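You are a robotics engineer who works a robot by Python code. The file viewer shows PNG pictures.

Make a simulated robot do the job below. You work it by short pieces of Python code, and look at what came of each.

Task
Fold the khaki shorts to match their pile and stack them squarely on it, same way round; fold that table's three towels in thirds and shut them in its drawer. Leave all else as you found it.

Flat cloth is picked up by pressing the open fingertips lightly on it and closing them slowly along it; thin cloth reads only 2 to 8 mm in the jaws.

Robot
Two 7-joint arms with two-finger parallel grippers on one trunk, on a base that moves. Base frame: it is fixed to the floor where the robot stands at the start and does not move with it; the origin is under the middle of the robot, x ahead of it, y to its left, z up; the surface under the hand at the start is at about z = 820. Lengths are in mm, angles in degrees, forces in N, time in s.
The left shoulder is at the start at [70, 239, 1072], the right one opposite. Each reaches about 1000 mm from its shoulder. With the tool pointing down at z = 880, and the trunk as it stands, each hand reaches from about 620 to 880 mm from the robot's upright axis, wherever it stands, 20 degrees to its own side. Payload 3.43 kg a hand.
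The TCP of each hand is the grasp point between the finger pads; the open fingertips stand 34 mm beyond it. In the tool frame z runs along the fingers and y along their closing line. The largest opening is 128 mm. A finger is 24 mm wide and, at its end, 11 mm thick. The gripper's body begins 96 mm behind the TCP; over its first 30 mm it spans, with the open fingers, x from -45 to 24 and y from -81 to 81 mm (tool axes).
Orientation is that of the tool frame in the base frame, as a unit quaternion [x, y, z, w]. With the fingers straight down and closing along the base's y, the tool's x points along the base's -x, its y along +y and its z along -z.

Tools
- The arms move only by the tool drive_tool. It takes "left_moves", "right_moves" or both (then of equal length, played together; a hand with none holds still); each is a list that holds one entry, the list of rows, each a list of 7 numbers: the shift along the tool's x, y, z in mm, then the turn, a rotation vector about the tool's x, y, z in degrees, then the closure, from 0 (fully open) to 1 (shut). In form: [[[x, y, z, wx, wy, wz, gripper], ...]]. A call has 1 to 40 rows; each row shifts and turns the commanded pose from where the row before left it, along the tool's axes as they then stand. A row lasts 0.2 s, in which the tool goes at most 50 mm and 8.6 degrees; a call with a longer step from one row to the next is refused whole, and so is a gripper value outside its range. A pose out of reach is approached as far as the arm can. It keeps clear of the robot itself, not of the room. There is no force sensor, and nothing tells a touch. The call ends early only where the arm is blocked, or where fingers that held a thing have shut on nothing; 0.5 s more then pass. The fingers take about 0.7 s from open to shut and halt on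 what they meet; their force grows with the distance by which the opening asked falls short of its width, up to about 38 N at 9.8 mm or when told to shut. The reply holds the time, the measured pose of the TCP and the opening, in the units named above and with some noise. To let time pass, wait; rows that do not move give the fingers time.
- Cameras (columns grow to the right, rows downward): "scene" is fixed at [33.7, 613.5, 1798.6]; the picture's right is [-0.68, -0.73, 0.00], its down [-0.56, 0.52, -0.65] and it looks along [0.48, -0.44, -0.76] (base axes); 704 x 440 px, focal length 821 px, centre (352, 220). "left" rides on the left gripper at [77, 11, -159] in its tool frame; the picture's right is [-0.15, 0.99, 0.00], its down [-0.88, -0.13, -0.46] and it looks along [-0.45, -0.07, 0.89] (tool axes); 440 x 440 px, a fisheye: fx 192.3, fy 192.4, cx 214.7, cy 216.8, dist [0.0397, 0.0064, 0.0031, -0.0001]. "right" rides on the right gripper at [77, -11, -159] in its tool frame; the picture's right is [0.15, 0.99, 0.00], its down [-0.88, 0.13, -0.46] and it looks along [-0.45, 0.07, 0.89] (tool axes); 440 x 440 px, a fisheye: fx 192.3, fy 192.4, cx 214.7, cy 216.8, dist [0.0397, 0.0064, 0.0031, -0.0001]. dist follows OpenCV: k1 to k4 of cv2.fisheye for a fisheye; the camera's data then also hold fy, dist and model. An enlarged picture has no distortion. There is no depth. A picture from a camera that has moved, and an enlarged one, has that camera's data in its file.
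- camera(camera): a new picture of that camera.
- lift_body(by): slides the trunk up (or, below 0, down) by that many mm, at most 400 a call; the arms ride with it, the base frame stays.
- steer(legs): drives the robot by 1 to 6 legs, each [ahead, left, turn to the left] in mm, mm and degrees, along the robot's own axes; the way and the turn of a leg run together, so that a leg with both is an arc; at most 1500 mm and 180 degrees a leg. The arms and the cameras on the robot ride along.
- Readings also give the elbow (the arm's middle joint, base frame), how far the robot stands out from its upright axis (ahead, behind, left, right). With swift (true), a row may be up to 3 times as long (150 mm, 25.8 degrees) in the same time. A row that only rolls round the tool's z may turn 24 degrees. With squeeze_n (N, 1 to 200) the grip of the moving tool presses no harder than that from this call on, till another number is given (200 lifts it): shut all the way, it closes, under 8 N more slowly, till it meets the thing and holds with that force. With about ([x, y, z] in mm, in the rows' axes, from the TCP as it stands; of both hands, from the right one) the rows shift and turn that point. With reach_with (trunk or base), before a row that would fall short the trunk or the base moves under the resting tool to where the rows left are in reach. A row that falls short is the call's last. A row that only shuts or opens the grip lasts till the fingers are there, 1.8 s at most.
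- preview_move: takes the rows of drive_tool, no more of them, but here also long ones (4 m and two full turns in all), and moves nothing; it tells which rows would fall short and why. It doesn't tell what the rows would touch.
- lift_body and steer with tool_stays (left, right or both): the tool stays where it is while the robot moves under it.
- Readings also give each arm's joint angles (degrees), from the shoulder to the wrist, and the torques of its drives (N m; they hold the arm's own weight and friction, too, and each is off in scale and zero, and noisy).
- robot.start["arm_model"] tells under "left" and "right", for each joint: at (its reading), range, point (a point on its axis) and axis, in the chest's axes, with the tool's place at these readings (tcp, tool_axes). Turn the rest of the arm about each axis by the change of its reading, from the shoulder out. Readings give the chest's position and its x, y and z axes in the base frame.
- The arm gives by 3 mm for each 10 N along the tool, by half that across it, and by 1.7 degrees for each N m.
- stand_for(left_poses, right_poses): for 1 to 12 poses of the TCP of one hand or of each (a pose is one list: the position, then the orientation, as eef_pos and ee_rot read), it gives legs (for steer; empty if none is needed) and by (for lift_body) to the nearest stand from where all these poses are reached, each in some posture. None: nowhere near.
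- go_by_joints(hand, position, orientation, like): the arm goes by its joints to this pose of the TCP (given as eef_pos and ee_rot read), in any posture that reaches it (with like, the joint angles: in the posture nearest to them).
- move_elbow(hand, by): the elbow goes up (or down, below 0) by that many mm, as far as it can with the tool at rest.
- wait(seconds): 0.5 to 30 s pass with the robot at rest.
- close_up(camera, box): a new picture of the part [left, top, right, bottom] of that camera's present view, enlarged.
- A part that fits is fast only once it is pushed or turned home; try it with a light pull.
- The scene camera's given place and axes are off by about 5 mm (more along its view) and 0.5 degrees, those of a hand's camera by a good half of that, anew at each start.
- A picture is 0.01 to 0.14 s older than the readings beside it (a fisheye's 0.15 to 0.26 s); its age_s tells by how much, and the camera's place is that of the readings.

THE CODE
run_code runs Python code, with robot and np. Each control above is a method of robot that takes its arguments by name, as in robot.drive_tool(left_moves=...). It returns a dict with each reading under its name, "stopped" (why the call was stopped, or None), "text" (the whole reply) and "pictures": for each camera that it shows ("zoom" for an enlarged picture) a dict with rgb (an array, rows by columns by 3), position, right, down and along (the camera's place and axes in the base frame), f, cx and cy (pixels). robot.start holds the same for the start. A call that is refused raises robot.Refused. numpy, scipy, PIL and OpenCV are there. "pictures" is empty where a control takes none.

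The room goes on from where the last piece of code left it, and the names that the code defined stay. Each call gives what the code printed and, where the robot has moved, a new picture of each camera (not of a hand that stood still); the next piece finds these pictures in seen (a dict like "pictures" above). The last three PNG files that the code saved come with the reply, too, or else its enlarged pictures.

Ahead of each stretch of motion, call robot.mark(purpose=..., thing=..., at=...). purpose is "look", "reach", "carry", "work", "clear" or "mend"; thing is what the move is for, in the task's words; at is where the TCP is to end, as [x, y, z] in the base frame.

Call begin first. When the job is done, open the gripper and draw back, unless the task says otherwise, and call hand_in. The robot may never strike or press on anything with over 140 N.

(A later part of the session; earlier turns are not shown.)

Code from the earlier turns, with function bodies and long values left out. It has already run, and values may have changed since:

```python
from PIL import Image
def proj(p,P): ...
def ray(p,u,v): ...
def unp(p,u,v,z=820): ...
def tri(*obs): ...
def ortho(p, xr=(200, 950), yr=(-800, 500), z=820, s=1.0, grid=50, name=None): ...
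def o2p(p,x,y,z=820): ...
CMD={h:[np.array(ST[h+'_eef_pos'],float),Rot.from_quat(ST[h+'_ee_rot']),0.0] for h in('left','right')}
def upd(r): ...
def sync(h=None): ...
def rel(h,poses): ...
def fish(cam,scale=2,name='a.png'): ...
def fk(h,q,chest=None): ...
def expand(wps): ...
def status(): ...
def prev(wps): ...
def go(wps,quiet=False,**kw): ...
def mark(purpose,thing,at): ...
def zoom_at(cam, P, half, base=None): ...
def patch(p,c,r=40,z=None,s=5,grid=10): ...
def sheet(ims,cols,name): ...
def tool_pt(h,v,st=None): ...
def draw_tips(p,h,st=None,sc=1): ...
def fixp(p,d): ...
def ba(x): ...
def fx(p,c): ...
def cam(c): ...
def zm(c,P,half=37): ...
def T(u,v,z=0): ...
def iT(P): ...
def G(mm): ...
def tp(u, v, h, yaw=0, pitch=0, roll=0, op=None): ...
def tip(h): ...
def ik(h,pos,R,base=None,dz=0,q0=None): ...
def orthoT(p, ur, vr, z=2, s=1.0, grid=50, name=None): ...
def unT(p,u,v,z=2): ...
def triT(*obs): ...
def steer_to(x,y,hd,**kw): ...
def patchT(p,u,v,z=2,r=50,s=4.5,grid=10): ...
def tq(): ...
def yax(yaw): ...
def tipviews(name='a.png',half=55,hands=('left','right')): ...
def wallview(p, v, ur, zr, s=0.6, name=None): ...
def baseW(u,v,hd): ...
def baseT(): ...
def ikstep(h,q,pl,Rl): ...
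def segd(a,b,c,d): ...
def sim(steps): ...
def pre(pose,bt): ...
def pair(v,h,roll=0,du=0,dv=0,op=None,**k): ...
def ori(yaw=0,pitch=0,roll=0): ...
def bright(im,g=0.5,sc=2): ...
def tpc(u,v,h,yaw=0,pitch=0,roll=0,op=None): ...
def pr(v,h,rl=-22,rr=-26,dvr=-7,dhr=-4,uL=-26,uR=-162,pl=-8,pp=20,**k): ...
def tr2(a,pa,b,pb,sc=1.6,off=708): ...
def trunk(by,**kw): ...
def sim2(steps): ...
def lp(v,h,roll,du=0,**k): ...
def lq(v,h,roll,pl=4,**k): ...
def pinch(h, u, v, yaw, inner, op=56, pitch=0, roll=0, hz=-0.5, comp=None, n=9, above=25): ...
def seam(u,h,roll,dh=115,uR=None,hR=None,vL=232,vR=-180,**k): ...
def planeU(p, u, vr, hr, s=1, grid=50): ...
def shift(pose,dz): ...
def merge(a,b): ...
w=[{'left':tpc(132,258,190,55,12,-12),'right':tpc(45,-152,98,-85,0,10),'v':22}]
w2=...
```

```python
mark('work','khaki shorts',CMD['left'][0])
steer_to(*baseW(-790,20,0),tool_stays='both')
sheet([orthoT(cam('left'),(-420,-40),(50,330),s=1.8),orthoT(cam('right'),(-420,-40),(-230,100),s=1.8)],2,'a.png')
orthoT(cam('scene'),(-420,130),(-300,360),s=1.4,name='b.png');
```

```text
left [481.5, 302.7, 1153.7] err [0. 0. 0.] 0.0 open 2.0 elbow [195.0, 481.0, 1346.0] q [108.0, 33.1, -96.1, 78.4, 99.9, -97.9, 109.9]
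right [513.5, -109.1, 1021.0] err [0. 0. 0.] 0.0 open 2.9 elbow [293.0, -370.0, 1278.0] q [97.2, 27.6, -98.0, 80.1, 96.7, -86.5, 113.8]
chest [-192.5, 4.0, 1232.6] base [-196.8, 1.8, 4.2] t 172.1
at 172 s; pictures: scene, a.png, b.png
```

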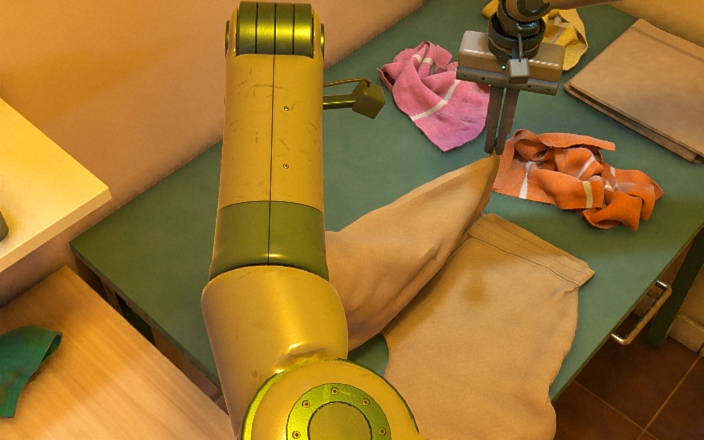

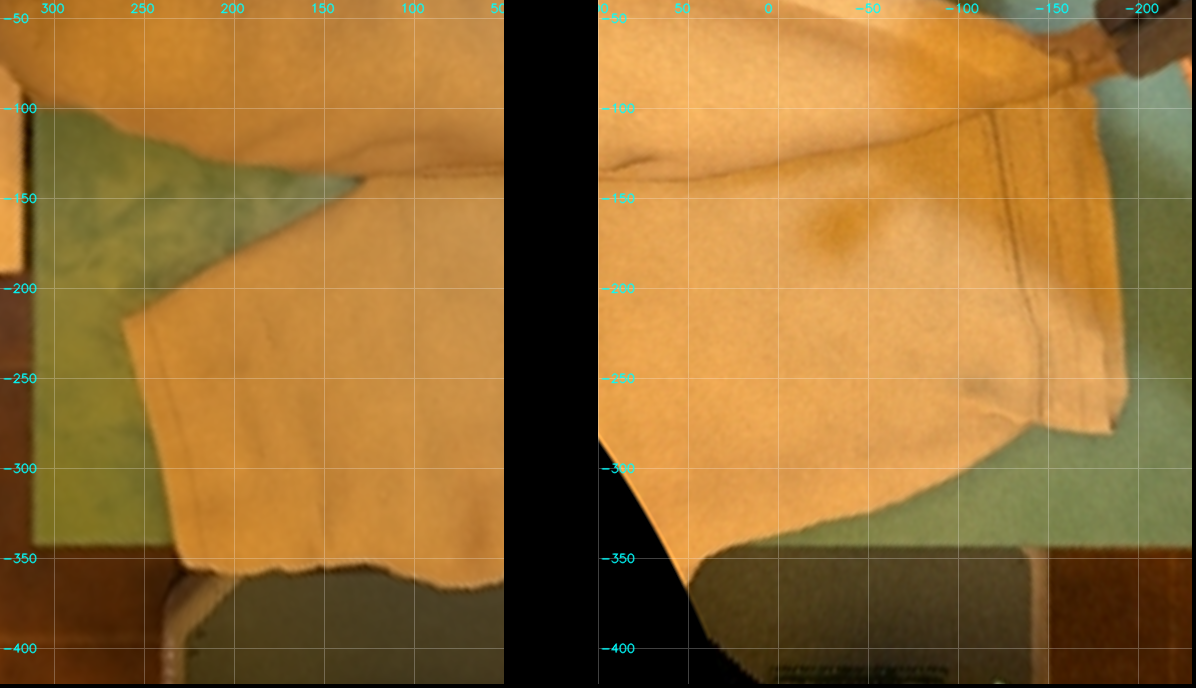

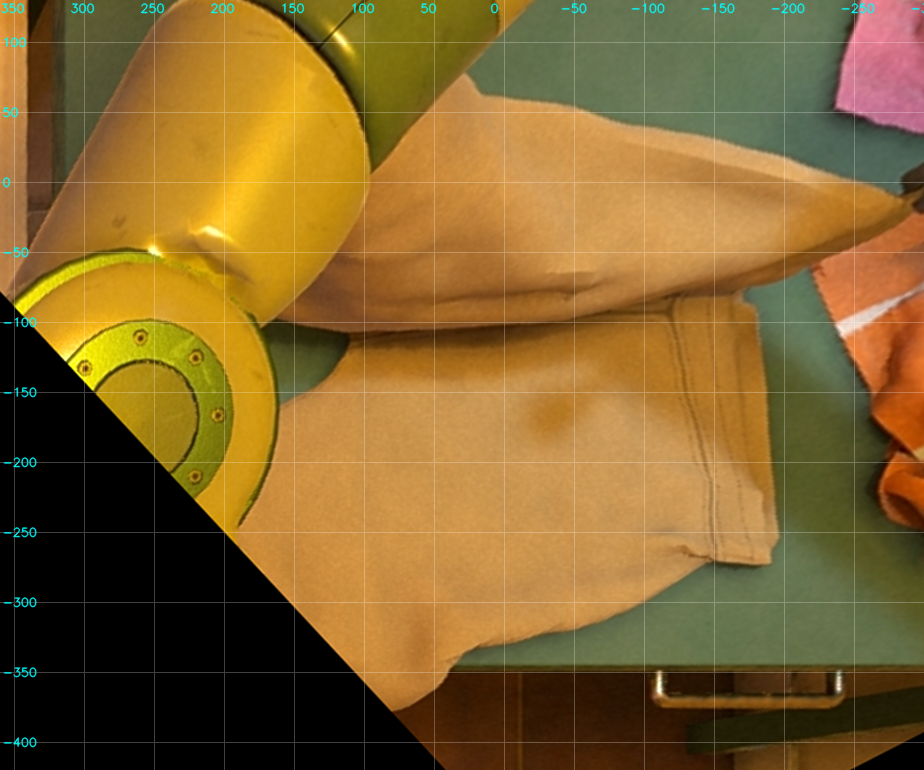

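```python
w=[{'left':tpc(0,258,255,62,10,-12),'right':tpc(-5,-148,110,-75,0,12),'v':35},{'left':tpc(62,250,195,60,14,-20),'right':tpc(62,-148,22,-85,0,24),'v':35},
   {'right':tpc(66,-148,26,-85,0,24,36),'n':3},{'right':tpc(40,-140,85,-70,0,15,44),'v':35},{'right':tpc(-190,100,110,-15,10,15,44)},{'right':tp(-225,235,55,-30,20,0,44)}]
sim([('arms',w+[{'right':tp(-225,248,0,-30,20)},{'right':tp(-155,272,10,-20,20)}])])
prev(w+[{'right':tp(-225,248,0,-30,20)},{'right':tp(-155,272,10,-20,20)}])
```

```text
gap 250 vmin -452 | l e0 q[103, 31, -97, 74, 88, -84, 106] el[-339, 447, 493] | r e0 q[91, 25, -99, 71, 88, -73, 122] el[-317, -378, 414]
  gap 250 vmin -438 | l e0 q[97, 28, -99, 69, 79, -71, 106] el[-325, 432, 453] | r e0 q[83, 22, -102, 63, 74, -57, 134] el[-311, -351, 356]
  gap 250 vmin -414 | r e0 q[84, 21, -101, 62, 74, -57, 133] el[-310, -348, 357]
  gap 230 vmin -414 | r e0 q[88, 21, -98, 60, 88, -68, 110] el[-306, -346, 392]
  gap 110 vmin -423 | r e0 q[94, 12, -101, 102, 77, -67, 109] el[-293, -284, 430]
  gap 69 vmin -290 | r e0 q[91, -21, -108, 73, 80, -84, 125] el[-326, -43, 406]
  gap 88 vmin -286 | r e0 q[80, -22, -104, 67, 69, -87, 122] el[-338, -33, 337]
  gap 86 vmin -286 | r e13 q[74, -22, -92, 55, 56, -87, 99] el[-346, -32, 304]
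29 rows: right hand would fall short: row 29 (row 29: joint 2 at its end (1 is at the shoulder); short by 17.0 mm and 2.0 degrees; the last pose is in reach with the trunk moved by -100.0 mm; with reach_with the robot looks for a place from which the rows are in reach)
at 172 s; pictures: scene
```

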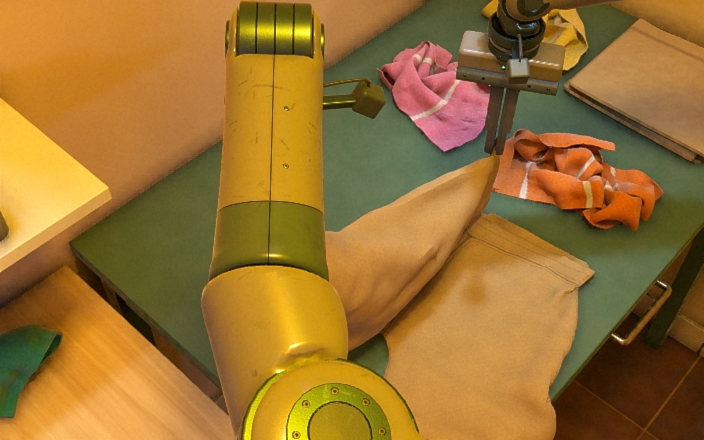

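```python
w=[{'left':tpc(0,258,255,62,10,-12),'right':tpc(-5,-148,110,-75,0,12),'v':35},{'left':tpc(62,250,195,60,14,-20),'right':tpc(62,-148,22,-85,0,24),'v':35},
   {'right':tpc(66,-148,26,-85,0,24,36),'n':3},{'right':tpc(40,-140,85,-75,-4,15,44),'v':35},{'right':tpc(-190,100,110,-65,-15,5,44)},{'right':tp(-215,235,50,-60,-25,0,44)}]
ex=[{'right':tp(-213,245,0,-60,-25)},{'right':tp(-160,275,10,-78,-25)}]
sim([('arms',w+ex)])
if prev(w+ex):
    mark('mend','khaki shorts',w[-1]['right'][0]); go(w)
    a=zm('right',T(-215,250,3),45)
    sheet([patchT(a,-220,250,z=4,r=50,s=5),orthoT(cam('left'),(-450,-40),(-100,330),s=1.3)],2,'a.png')
```

```text
gap 250 vmin -452 | l e0 q[103, 31, -97, 74, 88, -84, 106] el[-339, 447, 493] | r e0 q[91, 25, -99, 71, 88, -73, 122] el[-317, -378, 414]
  gap 250 vmin -438 | l e0 q[97, 28, -99, 69, 79, -71, 106] el[-325, 432, 453] | r e0 q[83, 22, -102, 63, 74, -57, 134] el[-311, -351, 356]
  gap 250 vmin -414 | r e0 q[84, 21, -101, 62, 74, -57, 133] el[-310, -348, 357]
  gap 235 vmin -417 | r e0 q[87, 22, -96, 59, 90, -67, 112] el[-308, -352, 387]
  gap 103 vmin -420 | r e0 q[89, 13, -94, 90, 95, -71, 139] el[-293, -291, 397]
  gap 40 vmin -327 | r e0 q[80, -3, -92, 68, 101, -69, 127] el[-297, -170, 333]
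  gap 52 vmin -286 | r e0 q[76, -5, -93, 63, 100, -67, 123] el[-306, -152, 304]
  gap 45 vmin -286 | r e0 q[77, -9, -93, 54, 98, -62, 137] el[-310, -121, 314]
29 rows: every row is in reach
left [620.1, 296.0, 1046.2] err [-0.8 -0.5  0.2] 0.2 open 2.0 elbow [229.0, 451.0, 1277.0] q [96.8, 28.3, -98.3, 69.8, 78.5, -71.0, 107.2]
right [366.7, 250.8, 906.3] err [-1.  -0.2  0.4] 0.2 open 43.8 elbow [303.0, -149.0, 1154.0] q [79.0, -2.3, -90.6, 68.6, 99.3, -69.9, 127.1]
chest [-192.7, 4.8, 1235.0] base [-196.7, 1.8, 4.2] t 177.7
at 178 s; pictures: scene, right, left, a.png
```

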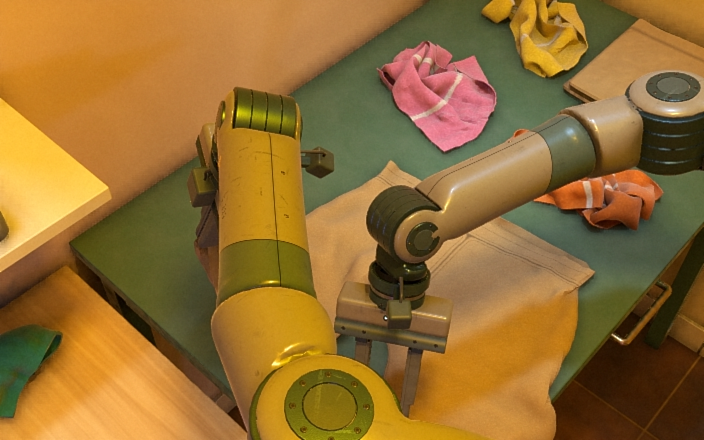

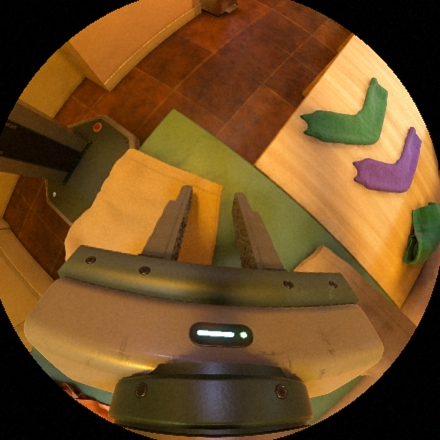

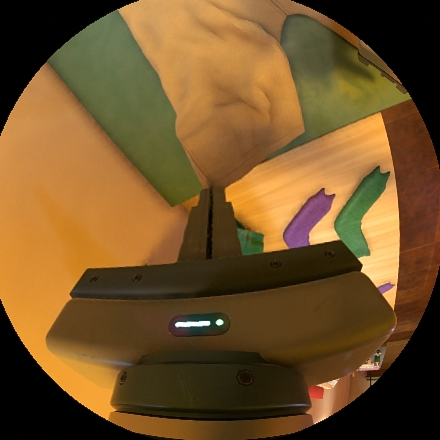

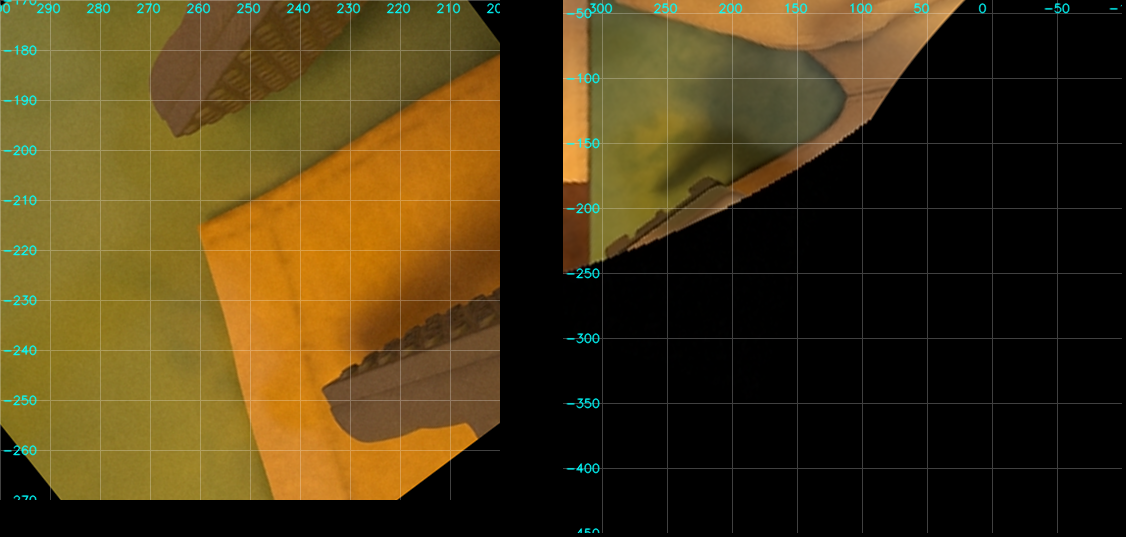

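```python
r1,r2=pinch('right',-214,246,-60,-1,op=42,pitch=-25,hz=0,n=7)
w=r1+r2+[{'right':tp(-200,262,12,-68,-25),'v':15},{'right':tp(-158,282,10,-78,-25),'v':15}]
if prev(w):
    mark('mend','khaki shorts',w[-1]['right'][0]); go(w)
    orthoT(cam('scene'),(-420,130),(-300,360),s=1.4,name='b.png');
    orthoT(cam('right'),(-450,-40),(50,330),s=1.8,name='a.png');
```

```text
17 rows: every row is in reach
left [620.2, 296.9, 1046.1] err [-0.7  0.4  0.1] 0.2 open 2.0 elbow [229.0, 451.0, 1276.0] q [96.9, 28.3, -98.2, 69.8, 78.7, -71.2, 107.1]
right [416.4, 300.8, 866.1] err [-0.5  0.5  0.2] 0.4 open 2.3 elbow [285.1, -94.0, 1138.0] q [77.0, -10.0, -93.1, 52.9, 96.8, -62.3, 136.3]
chest [-192.7, 5.7, 1232.9] base [-196.7, 1.8, 4.2] t 181.7
at 182 s; pictures: scene, right, b.png, a.png
```

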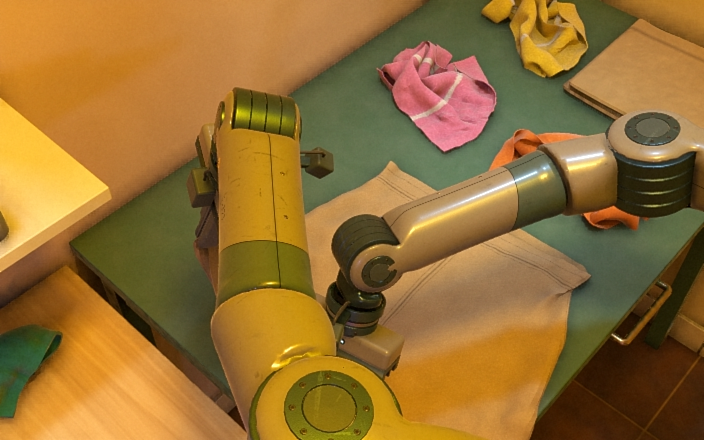

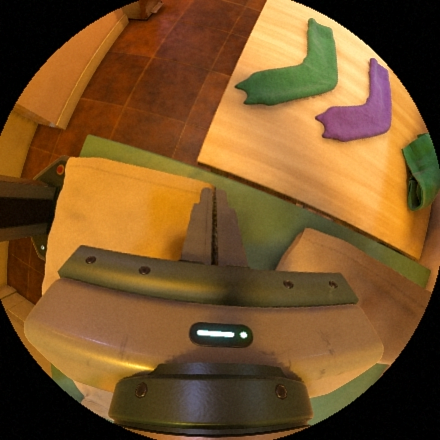

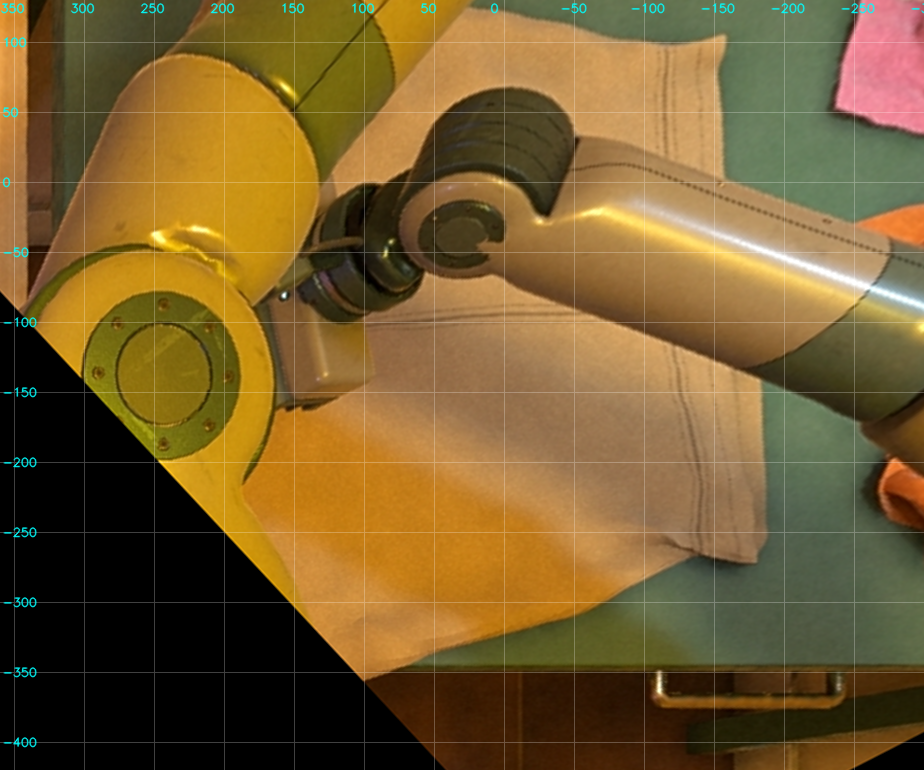

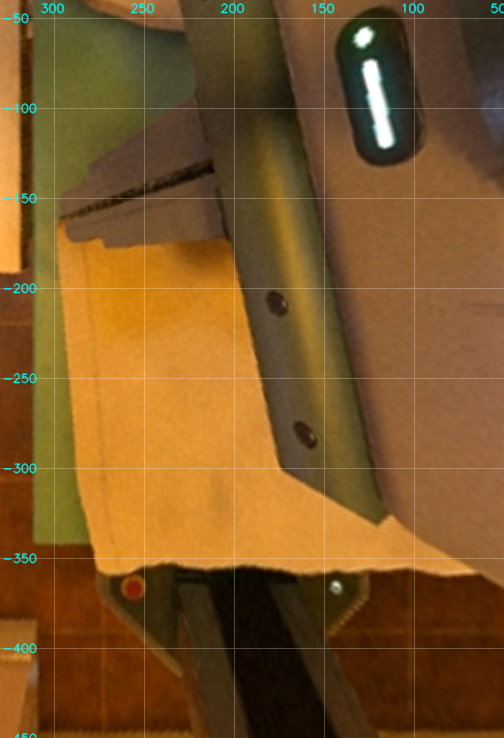

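```python
w=[{'right':tp(-154,283,16,-78,-25,0,34),'n':3},{'right':tpc(-170,270,70,-80,-20,5,44),'v':35},{'right':tpc(-330,180,90,-85,-8,25,56)},{'right':tpc(-415,125,15,-90,0,42,70),'v':35}]
sim([('arms',w)])
if prev(w):
    mark('mend','khaki shorts',w[-1]['right'][0]); go(w)
    a=zm('right',T(-350,70,-10),75); Image.fromarray(bright(a['rgb'],0.7,2)).save('a.png')
    orthoT(cam('scene'),(-420,130),(-300,360),s=1.4,name='b.png');
```

```text
gap 37 vmin -284 | r e0 q[77, -11, -92, 51, 98, -64, 135] el[-313, -109, 317]
  gap 32 vmin -284 | r e0 q[84, -7, -96, 67, 92, -63, 152] el[-298, -137, 365]
  gap 89 vmin -284 | r e30 q[50, -3, -70, 117, 31, -112, 170] el[-380, -169, 146]
  gap 131 vmin -284 | r e56 q[-2, -12, -67, 126, -47, -108, 129] el[-718, -100, -4]
14 rows: right hand would fall short: row 10, 11, 12, 13, 14 (row 10: joint 6, 7 at its end (1 is at the shoulder); short by 14.0 mm and 2.0 degrees; the last pose is in reach with the trunk moved by 50.0 mm; with reach_with the robot looks for a place from which the rows are in reach)
at 183 s; pictures: scene
```

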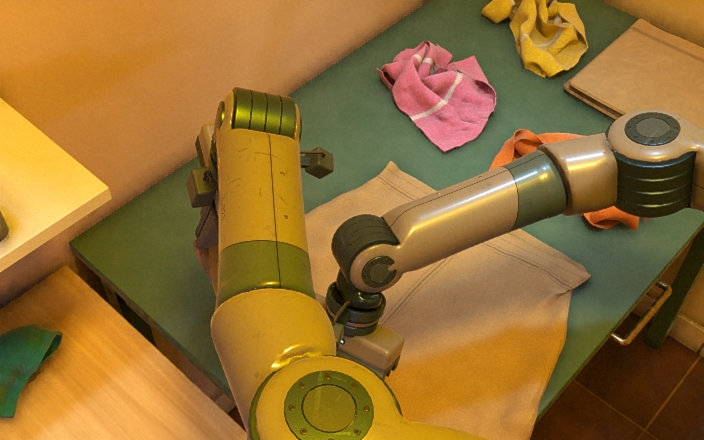

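```python
w=[{'right':tp(-154,283,16,-78,-25,0,34),'n':3},{'right':tpc(-170,270,70,-68,-20,0,44),'v':35},{'right':tpc(-300,190,100,10,8,0,56)},{'right':tpc(-405,130,15,90,8,-35,70),'v':35}]
ex=[{'right':tpc(-365,125,-20,90,8,-35)},{'right':tpc(-300,110,170,90,8,-10)}]
sim([('arms',w+ex)]); prev(w+ex)
```

```text
gap 37 vmin -284 | r e0 q[77, -11, -92, 51, 98, -64, 135] el[-313, -109, 317]
  gap 1 vmin -284 | r e0 q[82, -11, -92, 54, 100, -72, 130] el[-307, -106, 355]
  gap 12 vmin -284 | r e0 q[94, -6, -101, 98, 85, -78, 95] el[-295, -145, 437]
  gap 106 vmin -284 | r e0 q[96, -20, -128, 130, 45, -86, 69] el[-322, -52, 428]
  gap 183 vmin -284 | r e0 q[94, -17, -133, 125, 40, -81, 66] el[-313, -75, 413]
  gap 166 vmin -291 | r e0 q[117, 5, -114, 115, 94, -55, 16] el[-328, -226, 591]
34 rows: every row is in reach
at 183 s; pictures: scene
```

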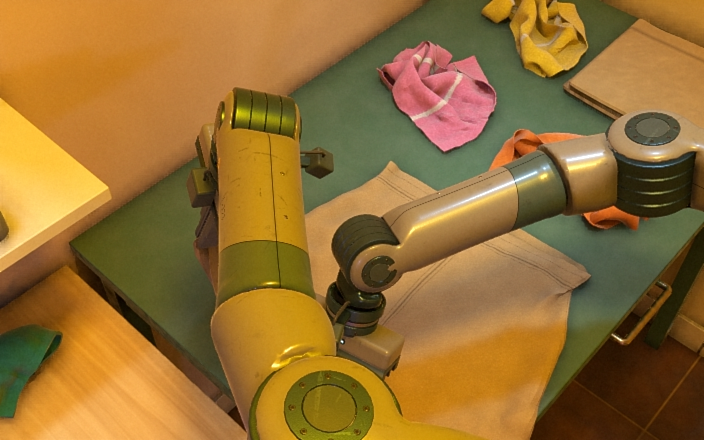

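```python
w=[{'right':tp(-154,283,16,-78,-25,0,34),'n':3},{'right':tpc(-175,275,45,-72,-18,4,44),'v':35},{'right':tpc(-310,195,85,5,10,0,56)},{'right':tpc(-405,130,15,90,8,-35,70),'v':35}]
sim([('arms',w)])
if prev(w):
    mark('mend','khaki shorts',w[-1]['right'][0]); go(w)
    a=zm('right',T(-350,90,-10),75); Image.fromarray(bright(a['rgb'],0.7,2)).save('a.png')
    orthoT(cam('scene'),(-420,130),(-300,360),s=1.4,name='b.png');
```

```text
gap 37 vmin -284 | r e0 q[77, -11, -92, 51, 98, -64, 135] el[-313, -109, 317]
  gap 35 vmin -284 | r e0 q[82, -10, -96, 61, 94, -66, 140] el[-305, -114, 349]
  gap 49 vmin -284 | r e0 q[96, -8, -105, 99, 83, -76, 104] el[-299, -129, 443]
  gap 102 vmin -284 | r e0 q[96, -20, -128, 130, 45, -86, 70] el[-324, -50, 432]
26 rows: every row is in reach
left [620.2, 296.9, 1046.0] err [-0.7  0.4 -0. ] 0.2 open 2.0 elbow [229.0, 450.0, 1277.0] q [97.2, 28.2, -98.8, 69.5, 79.1, -70.9, 107.0]
right [159.3, 137.3, 862.9] err [-0.  -0.   0.3] 0.2 open 68.7 elbow [286.0, -71.0, 1193.0] q [87.0, -13.8, -122.5, 129.9, 41.7, -95.0, 60.3]
chest [-193.5, 5.4, 1231.7] base [-196.7, 1.8, 4.2] t 189.2
at 189 s; pictures: scene, right, a.png, b.png
```

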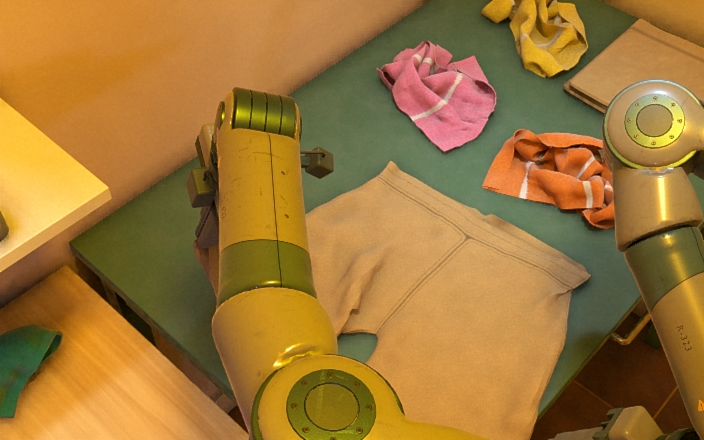

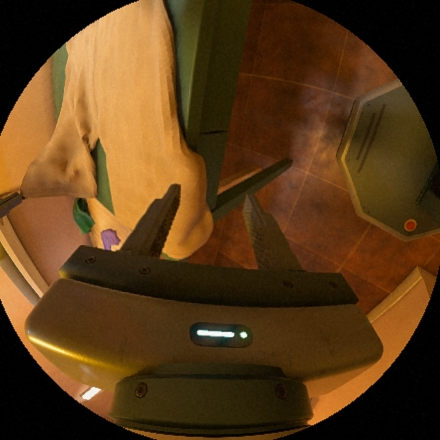

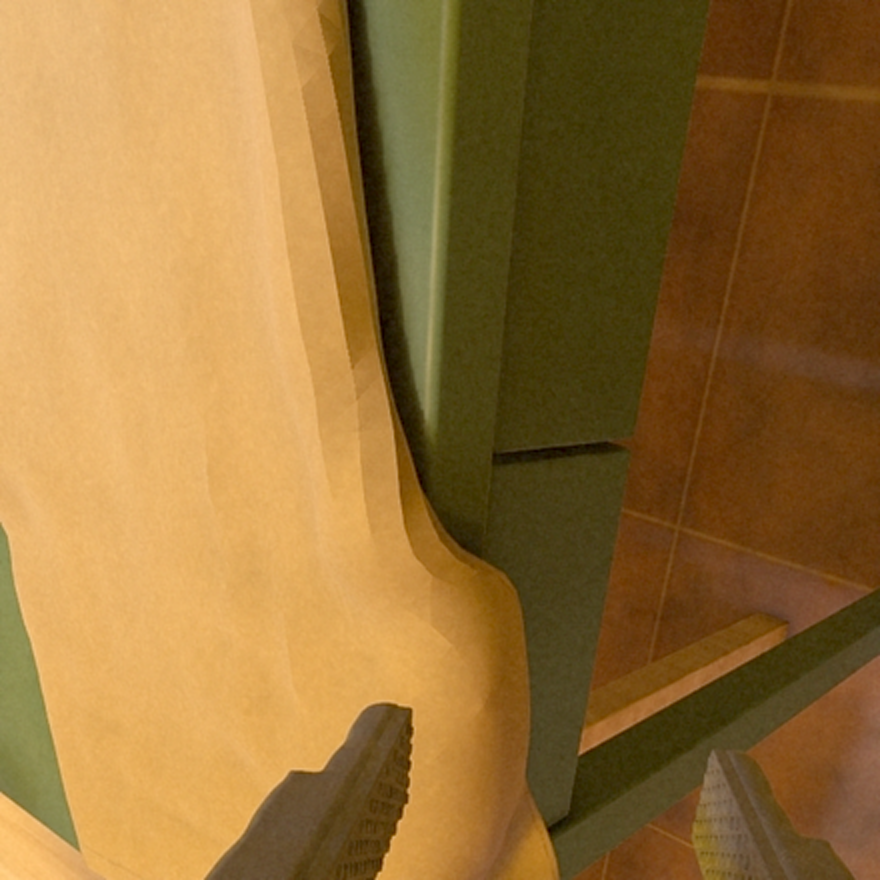

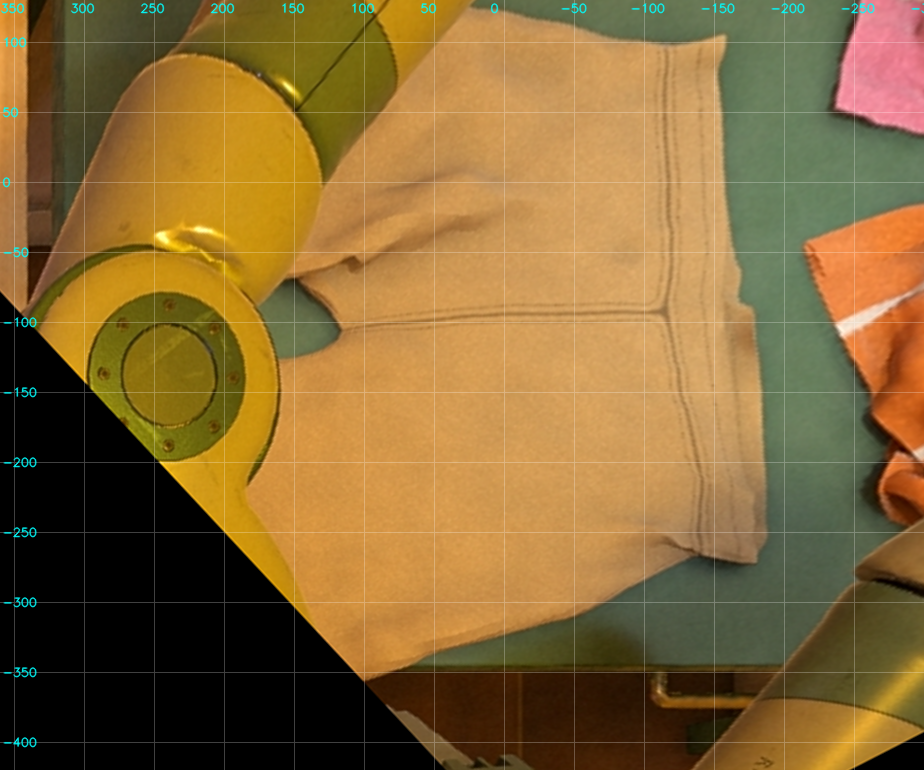

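```python
w=[{'right':tpc(-370,90,90,75,10,-22,60)},{'right':tpc(-100,-100,110,35,22,-5,46)},{'right':tp(70,-152,50,28,28,0,44)}]
sim([('arms',w+[{'right':tp(88,-148,0,28,28)}])])
if prev(w+[{'right':tp(88,-148,0,28,28)}]):
    mark('reach','khaki shorts',w[-1]['right'][0]); go(w)
    a=zm('right',T(90,-145,3),45); b=zm('scene',T(90,-145,3),37)
    sheet([patchT(a,80,-140,z=4,r=50,s=5),patchT(b,80,-140,z=4,r=50,s=5)],2,'a.png')
```

```text
gap 155 vmin -285 | r e0 q[94, 1, -107, 131, 62, -88, 57] el[-290, -195, 429]
  gap 198 vmin -501 | r e0 q[92, 34, -101, 103, 72, -65, 38] el[-347, -437, 417]
  gap 239 vmin -498 | r e0 q[83, 27, -97, 64, 83, -51, 12] el[-325, -386, 359]
  gap 309 vmin -435 | r e0 q[79, 22, -96, 54, 85, -48, 5] el[-318, -353, 327]
18 rows: every row is in reach
left [620.2, 295.8, 1046.1] err [-0.7 -0.7  0.1] 0.2 open 2.0 elbow [228.0, 451.0, 1276.0] q [97.4, 28.4, -98.7, 69.8, 79.2, -71.0, 107.1]
right [659.7, -108.6, 906.4] err [-0.3  1.1  0.7] 0.2 open 45.8 elbow [293.0, -367.0, 1183.0] q [83.6, 27.2, -96.5, 64.6, 83.0, -51.3, 12.3]
chest [-192.4, 3.8, 1230.2] base [-196.7, 1.8, 4.2] t 193.7
at 194 s; pictures: scene, right, a.png
```

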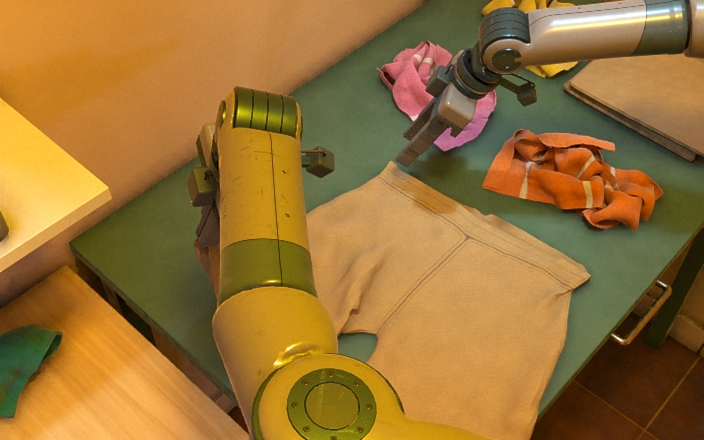

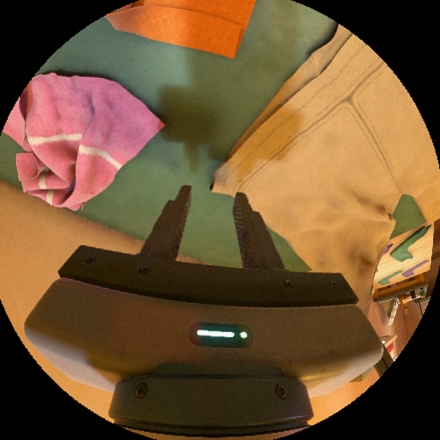

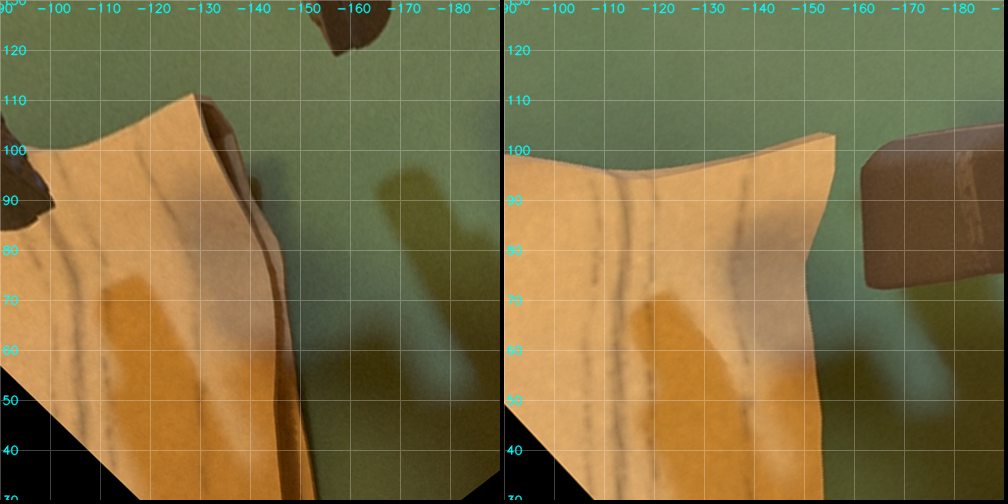

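```python
status()
```

```text
left [620.2, 295.8, 1046.1] err [-0.7 -0.7  0.1] 0.2 open 2.0 elbow [228.0, 451.0, 1276.0] q [97.4, 28.4, -98.7, 69.8, 79.2, -71.0, 107.1]
right [659.7, -108.6, 906.4] err [-0.3  1.1  0.7] 0.2 open 45.8 elbow [293.0, -367.0, 1183.0] q [83.6, 27.2, -96.5, 64.6, 83.0, -51.3, 12.3]
chest [-192.4, 3.8, 1230.2] base [-196.7, 1.8, 4.2] t 193.7
at 194 s; pictures: none, as the robot has not moved
```

```python
ps=cam('scene'); pl=cam('left'); pr=cam('right')
Image.fromarray(ps['rgb']).resize((1408,880),Image.LANCZOS).save('a.png')
sheet([pl['rgb'],pr['rgb']],2,'b.png')
z=zm('scene',T(-80,80,40),170)
Image.fromarray(z['rgb']).save('c.png'); print(z['rgb'].shape)
print(tip('left'),tip('right'))
```

```text
(440, 704, 3)
[ 61.2 249.4 195.1] [  69.8 -150.7   56.4]
at 194 s; pictures: a.png, b.png, c.png
```

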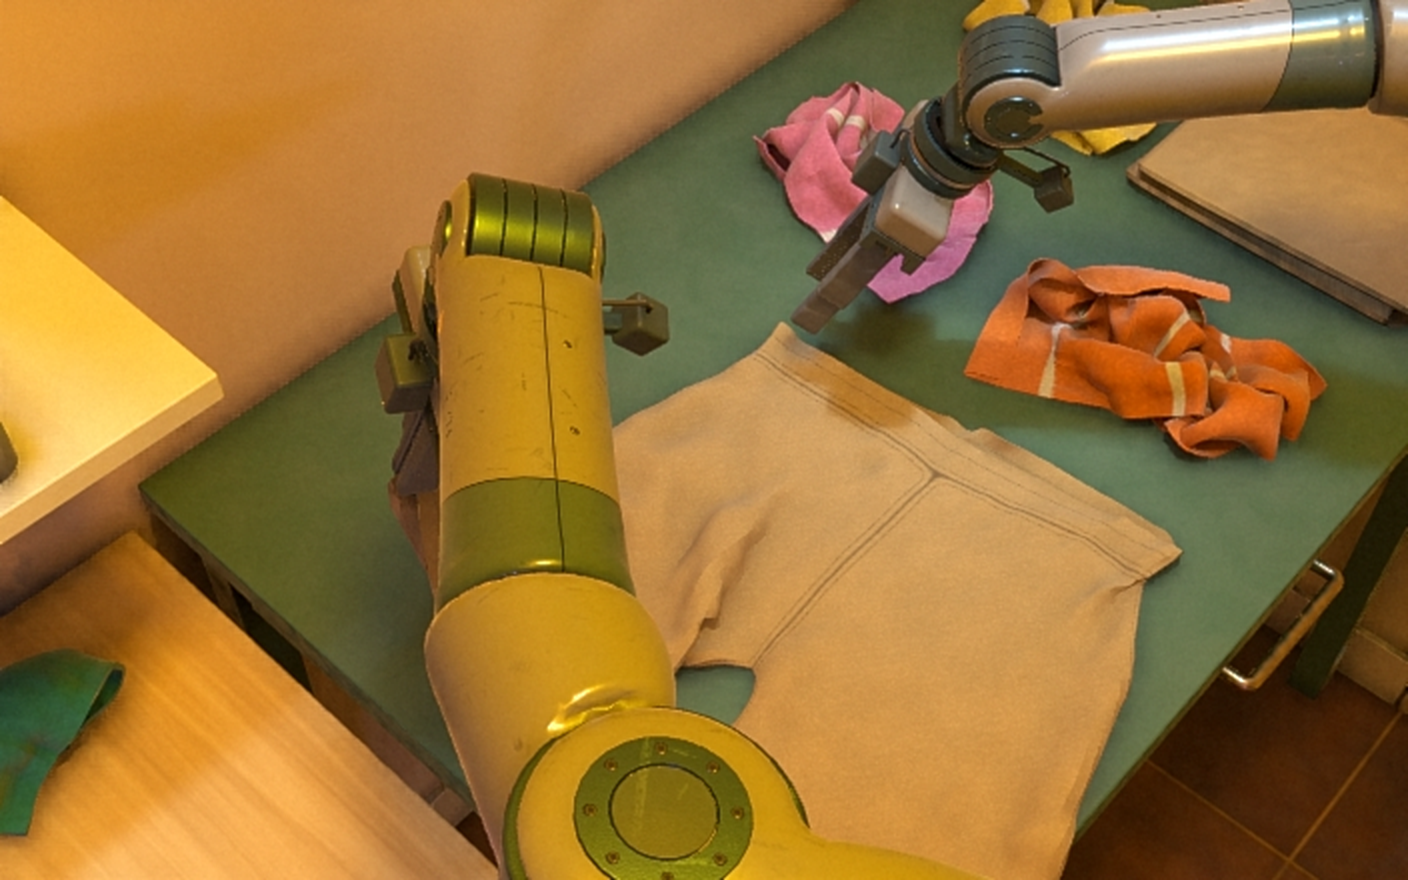

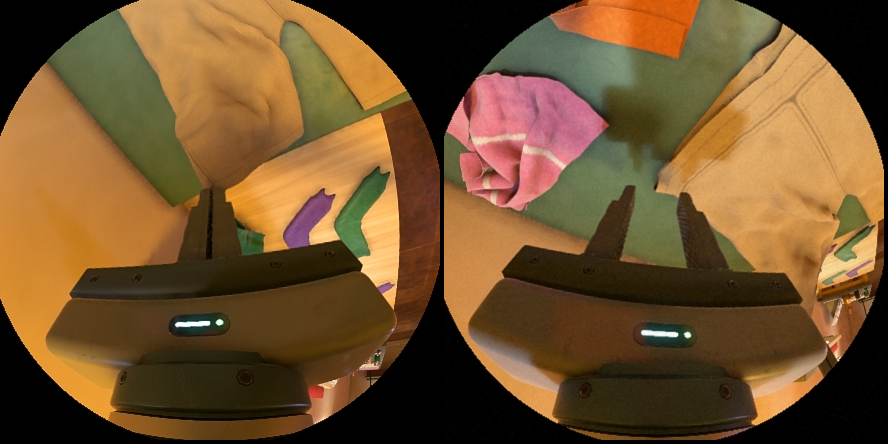

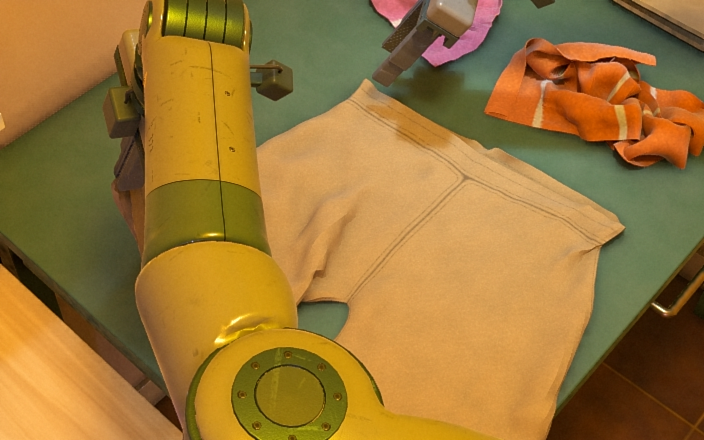

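```python
dn,cl=pinch('right',82,-141,28,+1,op=46,pitch=28,hz=0)
mark('reach','khaki shorts waistband corner',dn[-1]['right'][0])
go(dn)
a=zm('right',tool_pt('right',(0,0,34)),55); b=zm('scene',T(82,-141,0),35)
sheet([a['rgb'],b['rgb']],2,'a.png'); print(tip('right'))
```

```text
left [619.8, 296.0, 1046.5] err [-1.1 -0.5  0.5] 0.2 open 2.0 elbow [228.0, 451.0, 1277.0] q [97.3, 28.4, -98.8, 69.8, 79.1, -70.9, 107.1]
right [671.2, -96.9, 858.5] err [0.1 0.9 2.8] 0.3 open 45.8 elbow [298.0, -337.0, 1155.0] q [79.7, 22.9, -97.1, 56.6, 84.1, -47.4, 8.3]
chest [-192.9, 3.8, 1231.5] base [-196.7, 1.8, 4.2] t 194.7
[  82.2 -139.9    8.5]
at 195 s; pictures: scene, right, a.png
```

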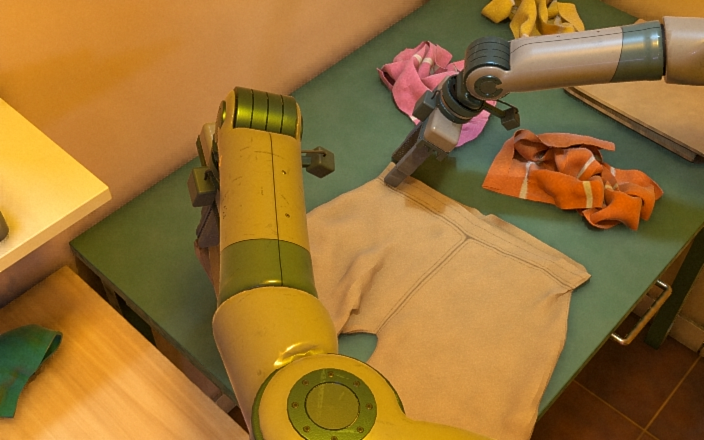

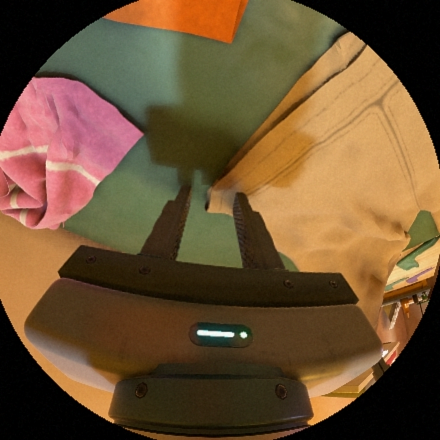

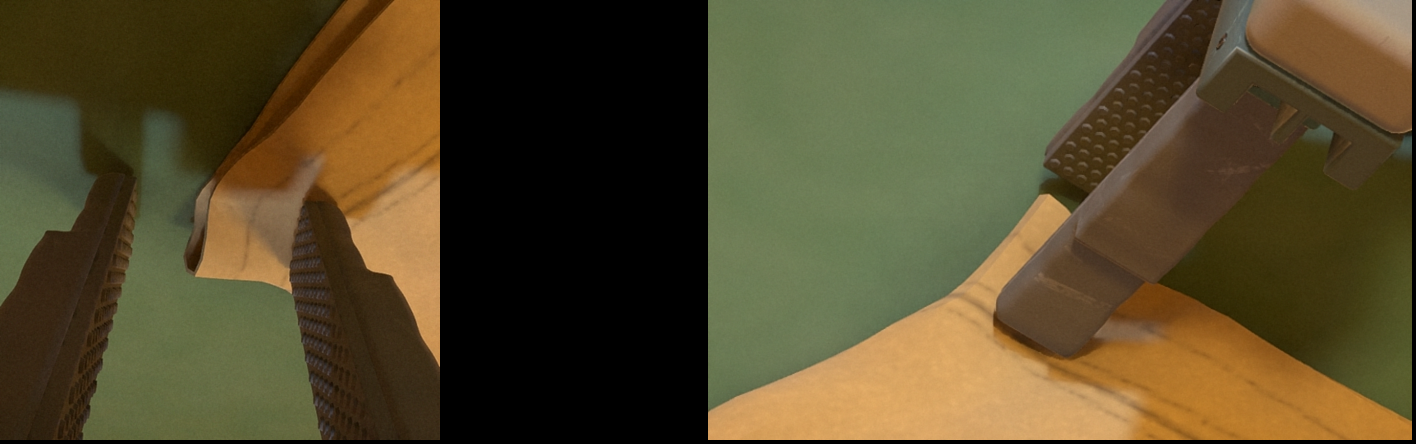

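```python
mark('reach','khaki shorts waistband corner',cl[0]['right'][0])
go(cl)
a=zm('right',tool_pt('right',(0,0,34)),55); b=zm('scene',T(72,-125,0),45)
sheet([a['rgb'],b['rgb']],2,'a.png'); print(tip('right'))
```

```text
left [620.2, 296.0, 1046.3] err [-0.7 -0.5  0.3] 0.2 open 2.0 elbow [228.0, 451.0, 1277.0] q [97.3, 28.3, -98.7, 69.7, 79.1, -70.9, 107.1]
right [661.6, -81.3, 858.7] err [0.7 0.5 2.5] 0.6 open 2.3 elbow [298.0, -336.0, 1157.0] q [80.0, 22.8, -97.8, 59.9, 81.1, -47.2, 13.3]
chest [-192.9, 3.9, 1231.4] base [-196.7, 1.8, 4.2] t 196.9
[  74.1 -123.7    8.8]
at 197 s; pictures: scene, right, a.png
```

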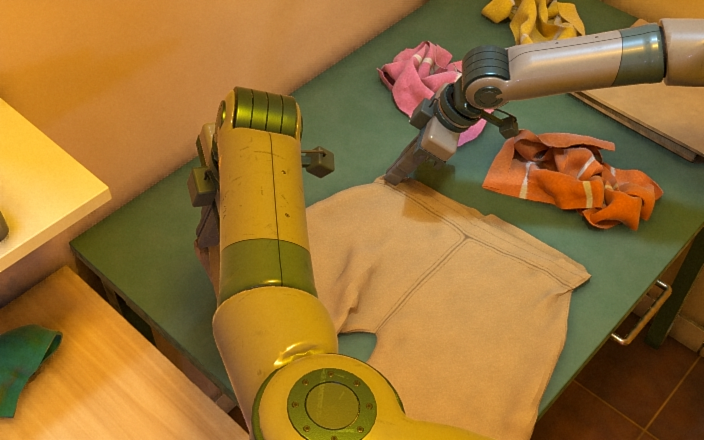

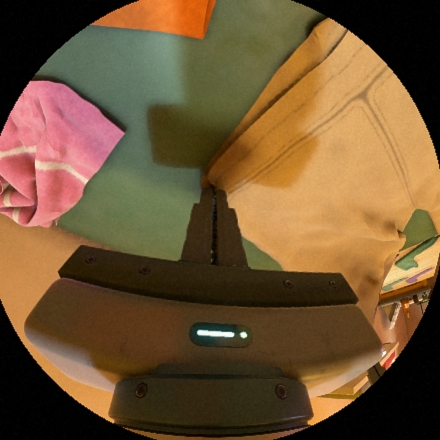

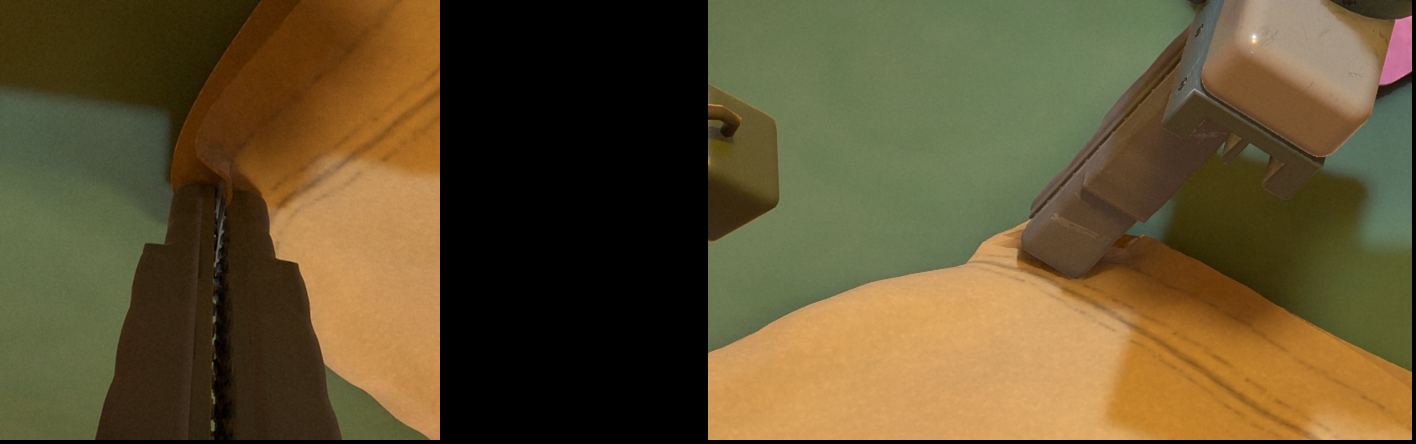

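```python
w_up=[{'left':tpc(20,256,225,62,11,-15),'right':tpc(25,-130,72,48,24,-8),'v':28},
      {'left':tpc(-35,262,265,63,8,-8),'right':tpc(-35,-139,128,68,20,-8),'v':28},
      {'left':tpc(-92,268,298,65,4,0),'right':tpc(-92,-148,168,85,16,0),'v':28}]
w_lay=[{'left':tpc(-145,268,275,70,2,6),'right':tpc(-110,-150,162,88,14,4),'v':28},
       {'left':tpc(-280,267,140,80,0,20),'right':tpc(-190,-158,82,92,12,14),'v':28},
       {'left':tpc(-400,265,15,88,0,30),'right':tpc(-258,-165,16,96,10,25),'v':28}]
sim([('arms',w_up+w_lay)])
prev(w_up)
```

```text
gap 300 vmin -466 | l e0 q[100, 30, -98, 73, 85, -79, 107] el[-336, 445, 474] | r e0 q[87, 29, -99, 74, 83, -55, -1] el[-328, -402, 381]
  gap 308 vmin -505 | l e0 q[105, 32, -97, 77, 92, -89, 108] el[-347, 457, 501] | r e0 q[92, 35, -98, 84, 92, -62, -21] el[-348, -441, 414]
  gap 328 vmin -510 | l e0 q[108, 33, -96, 78, 100, -98, 110] el[-357, 465, 520] | r e0 q[95, 36, -95, 83, 104, -76, -40] el[-352, -446, 436]
  gap 327 vmin -507 | l e0 q[107, 36, -97, 85, 105, -101, 119] el[-365, 482, 510] | r e0 q[95, 35, -96, 82, 107, -80, -42] el[-348, -439, 435]
  gap 311 vmin -517 | l e0 q[97, 43, -102, 104, 109, -94, 140] el[-382, 525, 441] | r e0 q[89, 37, -99, 88, 108, -81, -42] el[-355, -452, 395]
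  gap 307 vmin -516 | l e0 q[84, 47, -109, 114, 104, -84, 152] el[-401, 547, 366] | r e0 q[83, 35, -103, 89, 110, -83, -44] el[-354, -444, 356]
9 rows: every row is in reach
at 197 s; pictures: scene
```

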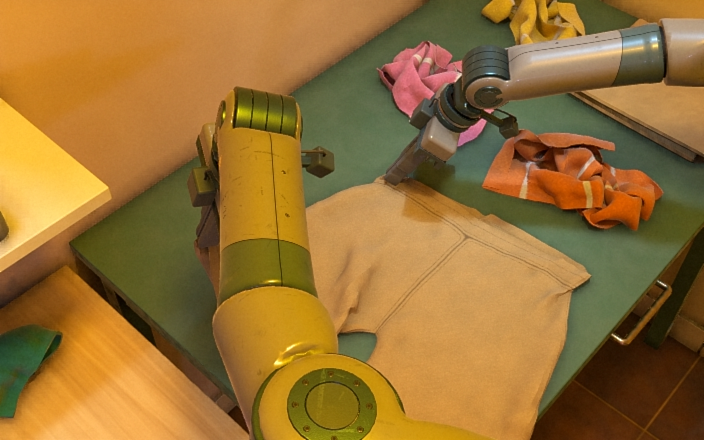

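```python
w_up=[{'left':tpc(20,256,225,62,11,-17),'right':tpc(25,-130,72,48,24,-6),'v':28},
      {'left':tpc(-35,262,265,63,8,-14),'right':tpc(-35,-139,128,68,20,-10),'v':28},
      {'left':tpc(-92,268,298,65,4,-10),'right':tpc(-92,-148,168,85,16,-10),'v':28}]
w_lay=[{'left':tpc(-145,268,275,68,0,-12),'right':tpc(-110,-150,162,88,14,-12),'v':28},
       {'left':tpc(-280,267,140,72,-4,-20),'right':tpc(-190,-158,82,92,12,-24),'v':28},
       {'left':tpc(-400,265,15,75,-6,-28),'right':tpc(-258,-165,16,96,10,-38),'v':28}]
sim([('arms',w_up+w_lay)])
prev(w_up+w_lay)
```

```text
gap 301 vmin -466 | l e0 q[100, 32, -98, 75, 84, -77, 109] el[-340, 454, 472] | r e0 q[86, 29, -98, 73, 85, -55, -3] el[-328, -401, 378]
  gap 312 vmin -508 | l e0 q[104, 36, -96, 83, 89, -83, 112] el[-361, 482, 496] | r e0 q[92, 35, -98, 86, 89, -61, -19] el[-350, -444, 415]
  gap 335 vmin -534 | l e0 q[108, 40, -95, 89, 96, -90, 115] el[-381, 505, 513] | r e0 q[96, 39, -97, 94, 94, -68, -33] el[-369, -470, 440]
  gap 348 vmin -543 | l e0 q[107, 47, -94, 102, 96, -86, 124] el[-412, 547, 497] | r e0 q[96, 41, -98, 99, 91, -68, -31] el[-375, -479, 441]
  gap 348 vmin -590 | l e0 q[95, 63, -99, 136, 74, -71, 147] el[-492, 624, 422] | r e0 q[89, 49, -104, 123, 61, -61, -12] el[-415, -526, 396]
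  gap 348 vmin -616 | l e50 q[-3, 47, -13, 142, 46, -87, 119] el[-697, 568, 111] | r e0 q[73, 54, -108, 137, 20, -65, 2] el[-457, -551, 318]
26 rows: left hand would fall short: row 23, 24, 25, 26 (row 23: joint 4 at its end (1 is at the shoulder); short by 27.0 mm and 1.0 degrees; the last pose is in reach with the trunk moved by 100.0 mm; with reach_with the robot looks for a place from which the rows are in reach)
at 197 s; pictures: scene
```

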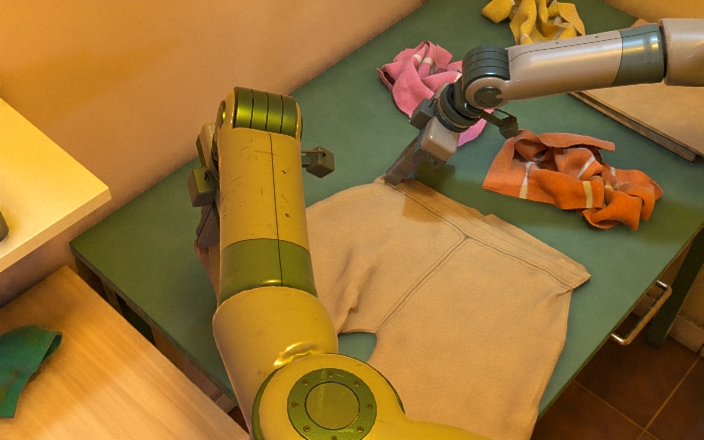

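```python
mark('work','khaki shorts (lengthwise fold)',w_up[-1]['right'][0])
go(w_up)
ps=cam('scene'); pl=cam('left'); pr=cam('right')
Image.fromarray(zm('scene',T(-100,60,60),170)['rgb']).resize((1408,880),Image.LANCZOS).save('a.png')
sheet([zm('left',T(-92,100,50),130)['rgb'],zm('right',T(-92,30,50),130)['rgb']],2,'b.png')
```

```text
left [472.6, 305.1, 1151.8] err [-0.8  0.1  0.4] 0.2 open 2.0 elbow [168.0, 520.0, 1338.0] q [108.1, 39.6, -94.7, 89.3, 95.9, -89.5, 114.9]
right [504.8, -118.2, 1020.2] err [-1.1  0.7  0. ] 0.2 open 2.0 elbow [255.0, -453.0, 1260.0] q [95.2, 39.9, -95.8, 94.3, 93.5, -68.2, -32.4]
chest [-193.5, 3.7, 1231.7] base [-196.7, 1.8, 4.2] t 199.3
at 201 s; pictures: scene, right, left, a.png, b.png
```

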